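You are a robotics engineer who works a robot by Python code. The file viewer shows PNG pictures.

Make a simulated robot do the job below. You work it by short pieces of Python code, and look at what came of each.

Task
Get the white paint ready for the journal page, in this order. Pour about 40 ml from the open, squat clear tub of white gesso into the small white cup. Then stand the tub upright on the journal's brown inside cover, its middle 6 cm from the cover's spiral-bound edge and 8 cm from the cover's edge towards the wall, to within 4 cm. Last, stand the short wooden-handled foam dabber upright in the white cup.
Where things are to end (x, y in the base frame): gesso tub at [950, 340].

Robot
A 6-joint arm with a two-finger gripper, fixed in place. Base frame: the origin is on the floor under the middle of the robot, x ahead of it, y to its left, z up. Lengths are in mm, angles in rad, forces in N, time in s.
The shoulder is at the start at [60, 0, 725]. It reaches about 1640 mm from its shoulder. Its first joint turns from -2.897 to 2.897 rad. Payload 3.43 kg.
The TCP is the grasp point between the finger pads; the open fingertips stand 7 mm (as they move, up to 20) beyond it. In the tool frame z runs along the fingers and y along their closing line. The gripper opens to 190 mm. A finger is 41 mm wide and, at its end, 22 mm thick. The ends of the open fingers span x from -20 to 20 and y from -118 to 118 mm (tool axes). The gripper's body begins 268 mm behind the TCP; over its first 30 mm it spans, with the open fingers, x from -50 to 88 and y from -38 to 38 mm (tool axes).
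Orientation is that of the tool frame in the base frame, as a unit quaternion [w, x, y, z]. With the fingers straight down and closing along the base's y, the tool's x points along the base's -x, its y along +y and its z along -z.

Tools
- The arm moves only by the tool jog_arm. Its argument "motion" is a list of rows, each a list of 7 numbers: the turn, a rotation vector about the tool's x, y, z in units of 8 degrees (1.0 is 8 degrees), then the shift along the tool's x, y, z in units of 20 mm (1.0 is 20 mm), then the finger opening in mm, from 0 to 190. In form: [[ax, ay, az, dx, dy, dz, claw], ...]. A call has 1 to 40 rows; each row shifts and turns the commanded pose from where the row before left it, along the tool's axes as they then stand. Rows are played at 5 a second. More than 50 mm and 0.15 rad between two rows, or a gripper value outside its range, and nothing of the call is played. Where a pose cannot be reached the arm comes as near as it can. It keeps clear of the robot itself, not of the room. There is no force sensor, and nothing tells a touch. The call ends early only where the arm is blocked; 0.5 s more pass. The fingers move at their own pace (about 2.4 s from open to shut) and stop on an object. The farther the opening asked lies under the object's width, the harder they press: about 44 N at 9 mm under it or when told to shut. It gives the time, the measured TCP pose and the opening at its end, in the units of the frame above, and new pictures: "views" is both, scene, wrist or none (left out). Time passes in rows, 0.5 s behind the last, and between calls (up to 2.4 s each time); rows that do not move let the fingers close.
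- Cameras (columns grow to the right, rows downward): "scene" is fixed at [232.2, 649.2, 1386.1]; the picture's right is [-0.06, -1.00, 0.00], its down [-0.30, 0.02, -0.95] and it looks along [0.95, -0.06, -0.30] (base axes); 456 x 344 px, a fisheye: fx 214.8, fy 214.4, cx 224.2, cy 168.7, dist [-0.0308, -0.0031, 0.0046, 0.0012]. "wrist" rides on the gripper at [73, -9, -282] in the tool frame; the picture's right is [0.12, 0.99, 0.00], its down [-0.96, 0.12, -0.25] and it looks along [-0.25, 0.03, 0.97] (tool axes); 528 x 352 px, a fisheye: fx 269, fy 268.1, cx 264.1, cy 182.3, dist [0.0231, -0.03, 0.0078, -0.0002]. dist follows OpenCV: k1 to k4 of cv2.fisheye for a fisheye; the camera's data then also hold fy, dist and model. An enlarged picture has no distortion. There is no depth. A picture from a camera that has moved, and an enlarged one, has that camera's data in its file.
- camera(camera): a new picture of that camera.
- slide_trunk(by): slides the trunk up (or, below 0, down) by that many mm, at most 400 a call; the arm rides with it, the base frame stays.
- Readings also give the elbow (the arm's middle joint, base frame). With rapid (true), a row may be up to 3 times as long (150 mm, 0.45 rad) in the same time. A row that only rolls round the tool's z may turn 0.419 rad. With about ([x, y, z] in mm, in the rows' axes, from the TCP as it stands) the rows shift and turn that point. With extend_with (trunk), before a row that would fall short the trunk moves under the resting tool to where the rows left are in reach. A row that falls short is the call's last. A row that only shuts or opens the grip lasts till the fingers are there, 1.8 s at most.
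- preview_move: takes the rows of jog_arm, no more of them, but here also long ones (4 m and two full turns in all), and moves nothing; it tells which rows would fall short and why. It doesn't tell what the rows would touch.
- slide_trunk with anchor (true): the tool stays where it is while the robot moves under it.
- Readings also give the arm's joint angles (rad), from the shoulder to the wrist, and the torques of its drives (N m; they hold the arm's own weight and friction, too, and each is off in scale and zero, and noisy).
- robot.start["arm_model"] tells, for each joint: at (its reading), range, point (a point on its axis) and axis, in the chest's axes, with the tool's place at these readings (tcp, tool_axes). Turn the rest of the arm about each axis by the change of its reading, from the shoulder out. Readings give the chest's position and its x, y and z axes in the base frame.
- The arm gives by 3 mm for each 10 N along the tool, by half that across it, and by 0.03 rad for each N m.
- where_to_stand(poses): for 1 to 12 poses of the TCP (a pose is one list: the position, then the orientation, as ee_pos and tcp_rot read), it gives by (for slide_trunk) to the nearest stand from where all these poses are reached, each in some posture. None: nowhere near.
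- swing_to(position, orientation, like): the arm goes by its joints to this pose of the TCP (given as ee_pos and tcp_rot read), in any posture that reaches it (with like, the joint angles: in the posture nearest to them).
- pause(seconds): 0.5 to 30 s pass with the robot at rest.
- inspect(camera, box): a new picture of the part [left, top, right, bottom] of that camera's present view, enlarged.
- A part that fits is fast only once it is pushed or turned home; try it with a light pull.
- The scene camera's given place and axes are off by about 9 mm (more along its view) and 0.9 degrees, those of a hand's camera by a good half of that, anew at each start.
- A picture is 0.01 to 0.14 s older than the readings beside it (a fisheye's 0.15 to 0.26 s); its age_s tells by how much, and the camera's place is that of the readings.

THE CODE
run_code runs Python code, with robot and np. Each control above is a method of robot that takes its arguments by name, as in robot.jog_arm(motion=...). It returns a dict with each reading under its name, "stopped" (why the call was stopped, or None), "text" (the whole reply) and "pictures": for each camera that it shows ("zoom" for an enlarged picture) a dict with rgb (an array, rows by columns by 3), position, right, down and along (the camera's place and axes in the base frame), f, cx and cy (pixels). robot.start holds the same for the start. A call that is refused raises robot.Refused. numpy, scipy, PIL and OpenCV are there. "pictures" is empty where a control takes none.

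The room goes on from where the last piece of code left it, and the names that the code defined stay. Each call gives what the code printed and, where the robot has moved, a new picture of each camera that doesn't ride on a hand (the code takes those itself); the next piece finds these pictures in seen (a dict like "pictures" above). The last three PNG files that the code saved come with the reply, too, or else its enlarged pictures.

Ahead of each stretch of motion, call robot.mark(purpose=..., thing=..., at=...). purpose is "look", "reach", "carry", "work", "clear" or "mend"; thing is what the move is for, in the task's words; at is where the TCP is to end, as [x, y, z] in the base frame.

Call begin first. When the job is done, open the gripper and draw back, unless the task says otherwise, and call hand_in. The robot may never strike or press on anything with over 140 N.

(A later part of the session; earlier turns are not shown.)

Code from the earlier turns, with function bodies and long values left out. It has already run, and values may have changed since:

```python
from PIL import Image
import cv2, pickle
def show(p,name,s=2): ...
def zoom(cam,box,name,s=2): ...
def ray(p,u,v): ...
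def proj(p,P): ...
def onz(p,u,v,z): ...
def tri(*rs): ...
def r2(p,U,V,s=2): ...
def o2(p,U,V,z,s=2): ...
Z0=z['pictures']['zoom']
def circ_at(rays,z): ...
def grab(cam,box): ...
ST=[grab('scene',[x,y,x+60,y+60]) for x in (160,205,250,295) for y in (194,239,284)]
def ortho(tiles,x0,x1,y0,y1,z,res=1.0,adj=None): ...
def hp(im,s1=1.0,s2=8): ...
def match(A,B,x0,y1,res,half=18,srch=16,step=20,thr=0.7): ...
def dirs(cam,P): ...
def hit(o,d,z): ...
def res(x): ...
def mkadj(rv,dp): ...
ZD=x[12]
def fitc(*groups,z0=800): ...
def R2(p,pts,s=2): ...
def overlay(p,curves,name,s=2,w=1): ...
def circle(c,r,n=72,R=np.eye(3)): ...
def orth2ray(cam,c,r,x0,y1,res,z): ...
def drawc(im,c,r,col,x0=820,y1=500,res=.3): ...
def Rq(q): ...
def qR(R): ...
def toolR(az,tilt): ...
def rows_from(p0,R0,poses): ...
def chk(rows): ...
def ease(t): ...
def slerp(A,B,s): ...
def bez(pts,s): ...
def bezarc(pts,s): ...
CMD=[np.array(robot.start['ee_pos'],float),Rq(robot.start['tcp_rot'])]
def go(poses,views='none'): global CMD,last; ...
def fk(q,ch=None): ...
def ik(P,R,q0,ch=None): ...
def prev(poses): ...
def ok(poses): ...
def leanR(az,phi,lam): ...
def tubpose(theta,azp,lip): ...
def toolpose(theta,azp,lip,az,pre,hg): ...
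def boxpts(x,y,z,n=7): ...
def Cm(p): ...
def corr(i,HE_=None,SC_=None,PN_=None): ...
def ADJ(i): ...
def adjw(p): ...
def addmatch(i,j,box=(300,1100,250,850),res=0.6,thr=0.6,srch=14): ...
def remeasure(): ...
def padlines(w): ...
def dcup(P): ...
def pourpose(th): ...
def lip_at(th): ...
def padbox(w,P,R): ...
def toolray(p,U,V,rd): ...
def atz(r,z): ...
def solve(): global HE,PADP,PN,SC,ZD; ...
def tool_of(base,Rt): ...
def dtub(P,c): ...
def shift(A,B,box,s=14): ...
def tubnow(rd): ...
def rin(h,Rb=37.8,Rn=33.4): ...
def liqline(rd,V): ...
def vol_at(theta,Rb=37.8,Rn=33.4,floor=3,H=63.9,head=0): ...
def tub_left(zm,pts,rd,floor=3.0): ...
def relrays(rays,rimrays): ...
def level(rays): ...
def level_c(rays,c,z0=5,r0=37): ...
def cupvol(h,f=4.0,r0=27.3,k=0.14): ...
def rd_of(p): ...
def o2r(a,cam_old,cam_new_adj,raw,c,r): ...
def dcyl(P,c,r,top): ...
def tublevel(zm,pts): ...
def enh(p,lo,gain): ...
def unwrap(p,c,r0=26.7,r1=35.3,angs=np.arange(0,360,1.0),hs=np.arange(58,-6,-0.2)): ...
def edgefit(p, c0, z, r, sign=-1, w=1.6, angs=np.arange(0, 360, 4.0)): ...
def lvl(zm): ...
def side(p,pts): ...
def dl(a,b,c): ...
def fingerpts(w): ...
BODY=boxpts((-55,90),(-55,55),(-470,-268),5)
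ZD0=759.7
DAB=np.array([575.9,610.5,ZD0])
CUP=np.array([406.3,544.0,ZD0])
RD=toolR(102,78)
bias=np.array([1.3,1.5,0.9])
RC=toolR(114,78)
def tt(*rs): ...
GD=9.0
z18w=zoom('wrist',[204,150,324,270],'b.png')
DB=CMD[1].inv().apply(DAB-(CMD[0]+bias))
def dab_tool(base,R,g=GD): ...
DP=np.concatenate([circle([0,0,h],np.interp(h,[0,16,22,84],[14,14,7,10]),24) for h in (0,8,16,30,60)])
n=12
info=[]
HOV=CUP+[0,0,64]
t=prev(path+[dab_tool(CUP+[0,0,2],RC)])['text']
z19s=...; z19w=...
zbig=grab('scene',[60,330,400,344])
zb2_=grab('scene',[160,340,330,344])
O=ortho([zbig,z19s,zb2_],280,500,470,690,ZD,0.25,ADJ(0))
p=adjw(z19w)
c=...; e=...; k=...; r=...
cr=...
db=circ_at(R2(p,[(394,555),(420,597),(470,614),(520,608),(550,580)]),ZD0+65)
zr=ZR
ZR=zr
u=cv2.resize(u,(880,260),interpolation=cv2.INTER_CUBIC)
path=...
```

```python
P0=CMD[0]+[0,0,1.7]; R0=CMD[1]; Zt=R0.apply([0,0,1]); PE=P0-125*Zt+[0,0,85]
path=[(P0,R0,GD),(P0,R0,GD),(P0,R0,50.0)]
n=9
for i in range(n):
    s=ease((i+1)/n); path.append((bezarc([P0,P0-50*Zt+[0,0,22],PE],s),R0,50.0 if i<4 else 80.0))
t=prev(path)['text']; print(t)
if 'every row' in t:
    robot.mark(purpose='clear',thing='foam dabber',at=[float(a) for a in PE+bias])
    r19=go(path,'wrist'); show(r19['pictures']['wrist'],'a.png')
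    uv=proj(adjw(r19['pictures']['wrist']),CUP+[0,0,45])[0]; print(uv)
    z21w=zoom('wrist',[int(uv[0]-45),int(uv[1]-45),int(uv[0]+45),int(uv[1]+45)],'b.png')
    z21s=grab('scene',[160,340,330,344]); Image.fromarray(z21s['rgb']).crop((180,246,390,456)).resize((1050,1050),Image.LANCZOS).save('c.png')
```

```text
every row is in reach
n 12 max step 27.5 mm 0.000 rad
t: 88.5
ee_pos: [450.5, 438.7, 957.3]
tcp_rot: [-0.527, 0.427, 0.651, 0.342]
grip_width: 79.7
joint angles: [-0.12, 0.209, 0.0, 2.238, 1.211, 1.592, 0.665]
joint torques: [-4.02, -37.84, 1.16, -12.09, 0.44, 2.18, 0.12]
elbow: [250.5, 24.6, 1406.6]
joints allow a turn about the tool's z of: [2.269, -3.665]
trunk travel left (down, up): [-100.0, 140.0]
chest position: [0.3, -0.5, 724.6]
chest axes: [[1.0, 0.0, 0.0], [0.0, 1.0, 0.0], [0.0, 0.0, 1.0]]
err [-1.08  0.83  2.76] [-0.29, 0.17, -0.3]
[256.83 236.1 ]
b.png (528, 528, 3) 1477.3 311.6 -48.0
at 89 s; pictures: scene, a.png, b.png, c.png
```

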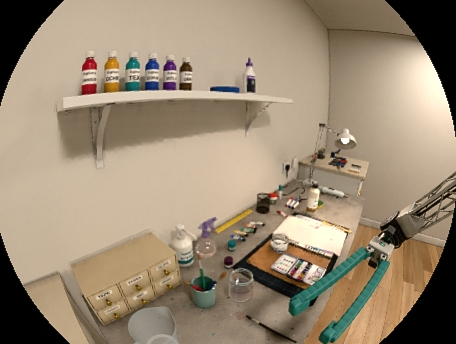

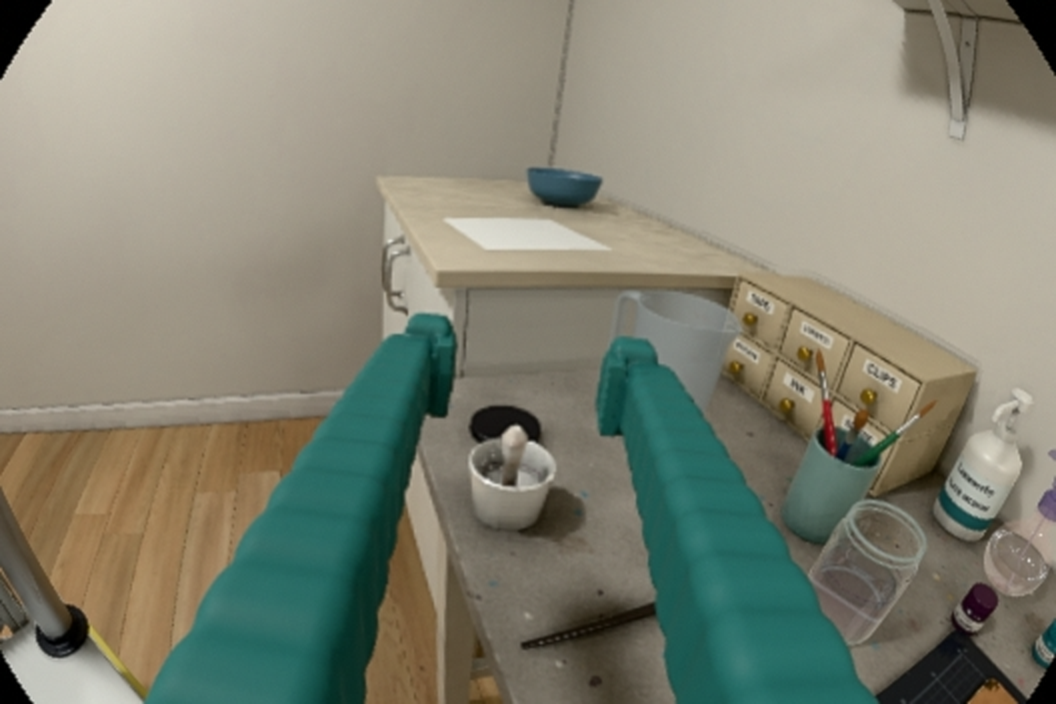

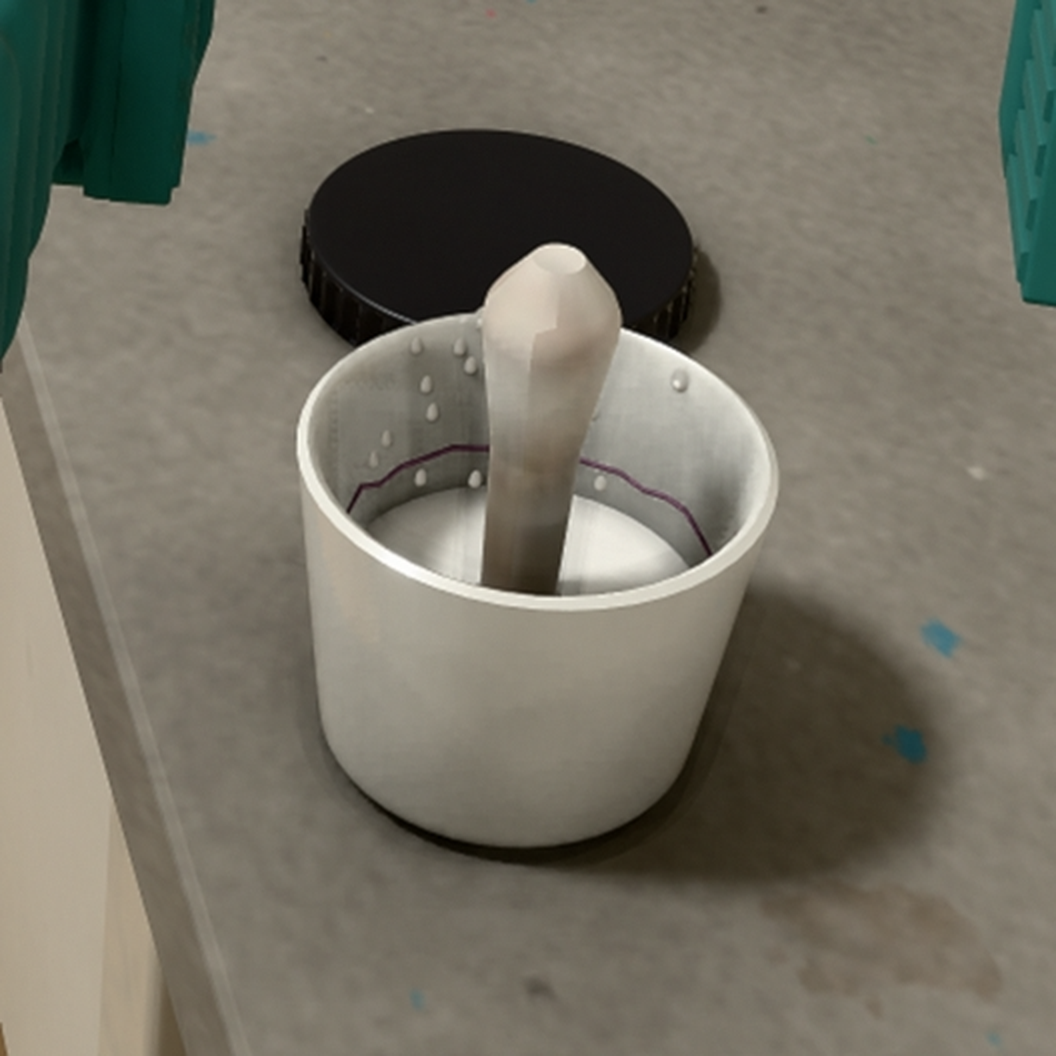

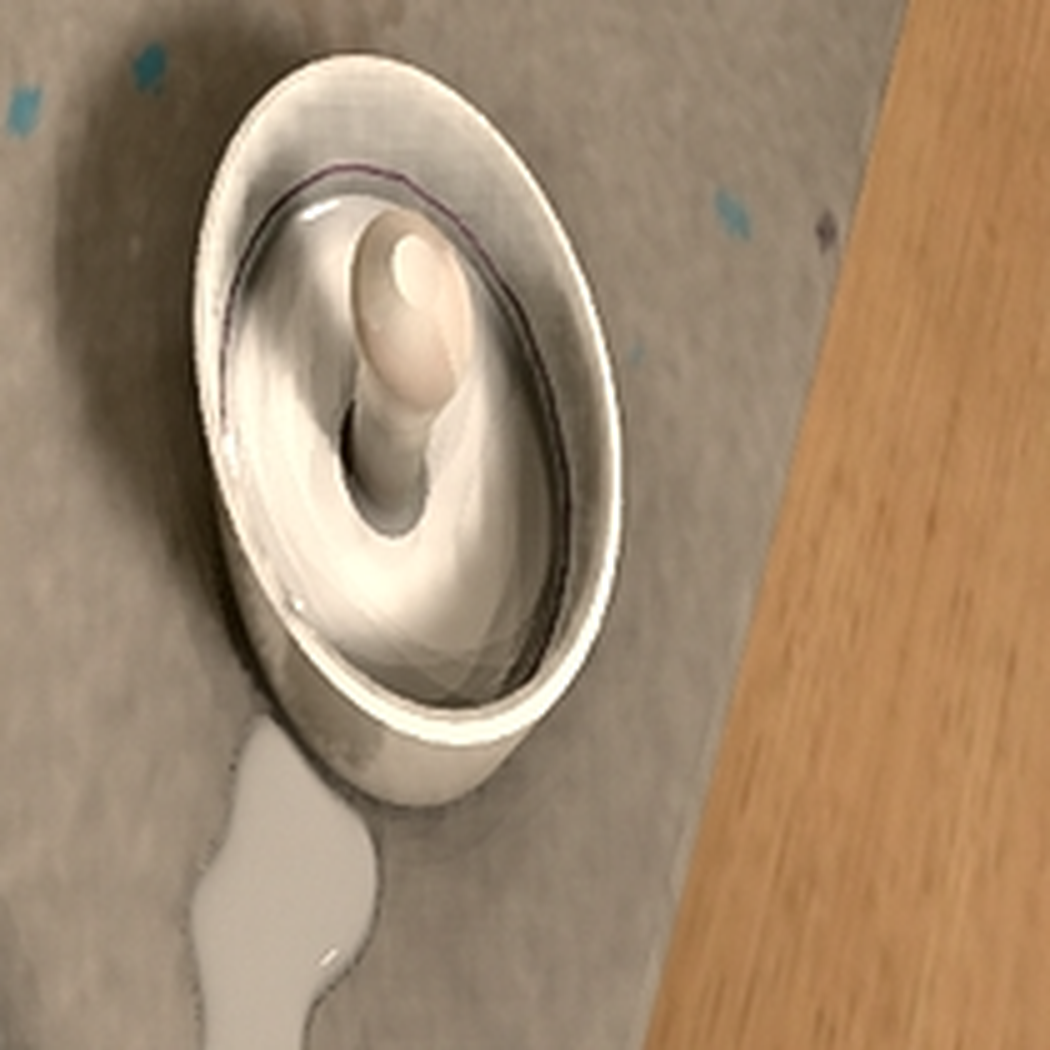

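```python
print('dabber top',tri(r2(adjw(z21w),560,260),ray(ADJ(0)(z21s),180+(412+.5)/5-.5,246+(268+.5)/5-.5)),'cup',CUP)
ST3=[grab('scene',[x,y,x+60,y+60]) for x in (160,205,250,295) for y in (194,239,284)]
zall=grab('scene',[120,190,360,344]); zbig=grab('scene',[60,330,400,344])
A=ortho(ST+[Z0],300,1300,-150,850,ZD,1.4,ADJ(0)); B=ortho(ST3+[zall],300,1300,-150,850,ZD,1.4,ADJ(0))
Image.fromarray(np.hstack([A,B])).save('a.png')
O=ortho([zbig,zall,z21s],320,420,530,630,ZD,0.125,ADJ(0)); Image.fromarray(O).save('b.png')
zt=zoom('scene',[250,218,310,278],'c.png')
```

```text
dabber top (array([404.48, 545.46, 848.66]), [0.9769379487537658, 0.976937948753839]) cup [406.3 544.  759.7]
c.png (456, 456, 3) 1229.3 -140.0 -289.9
at 89 s; pictures: a.png, b.png, c.png
```

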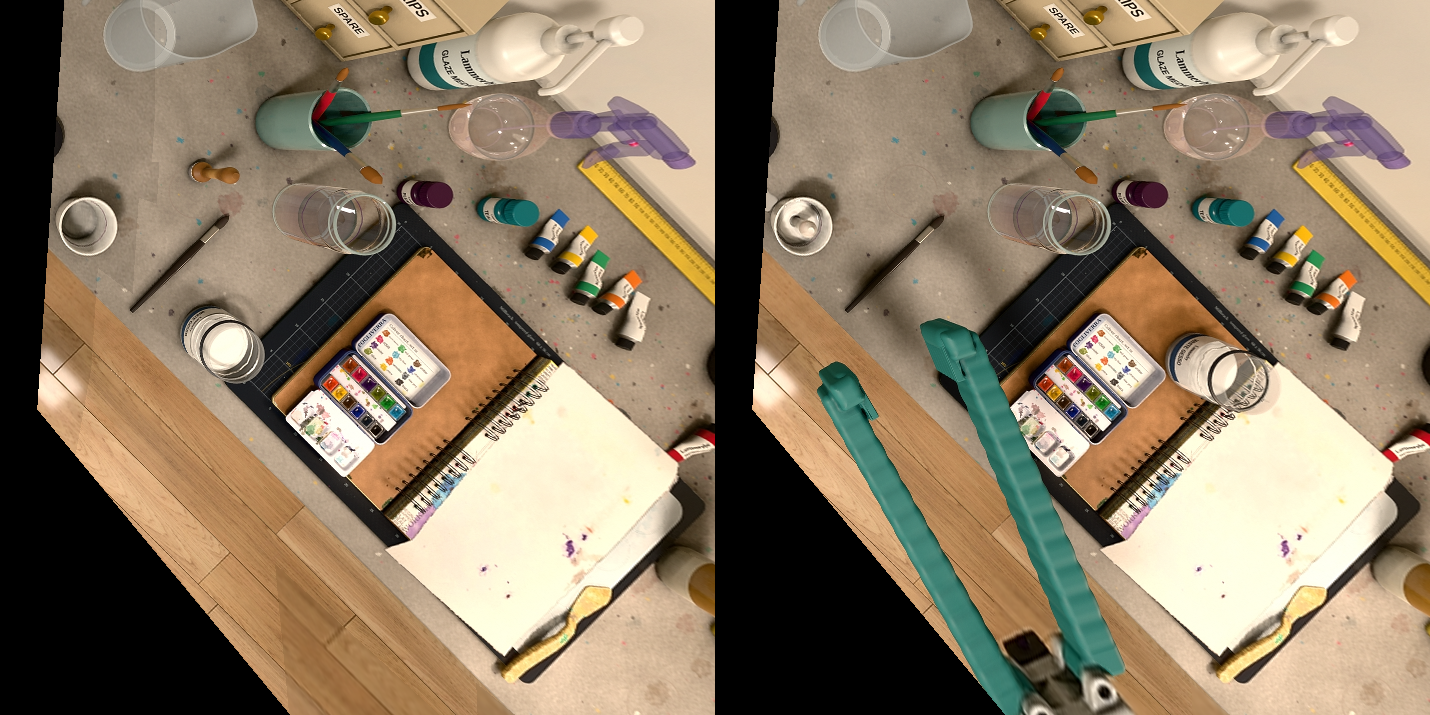

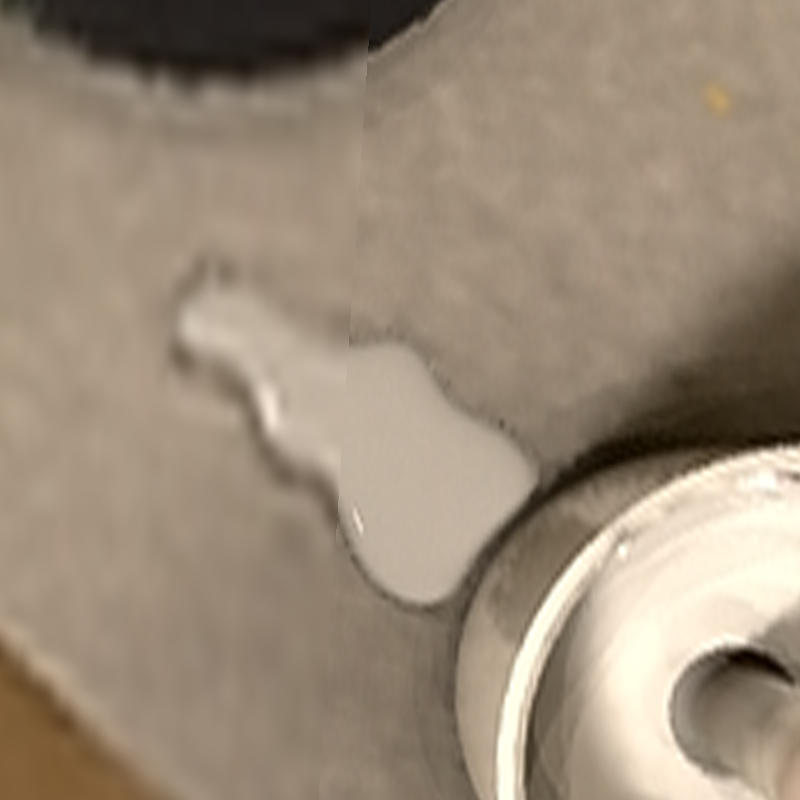

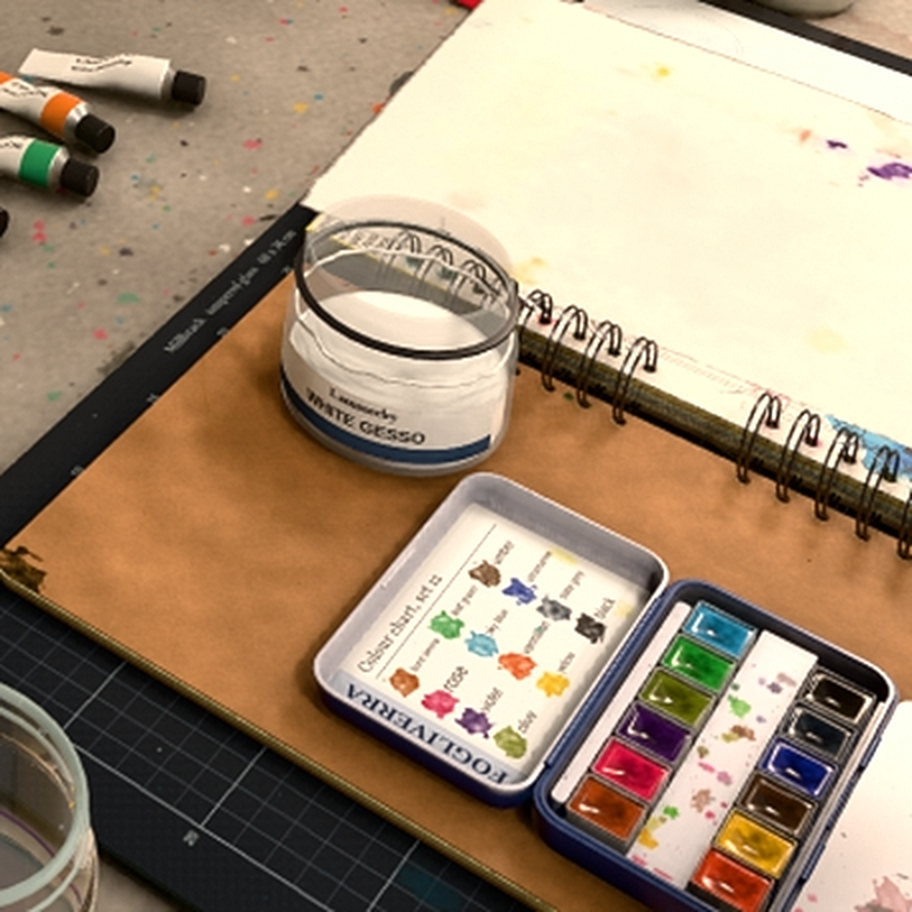

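Request:
hand_in()

```text
Handed in.
```

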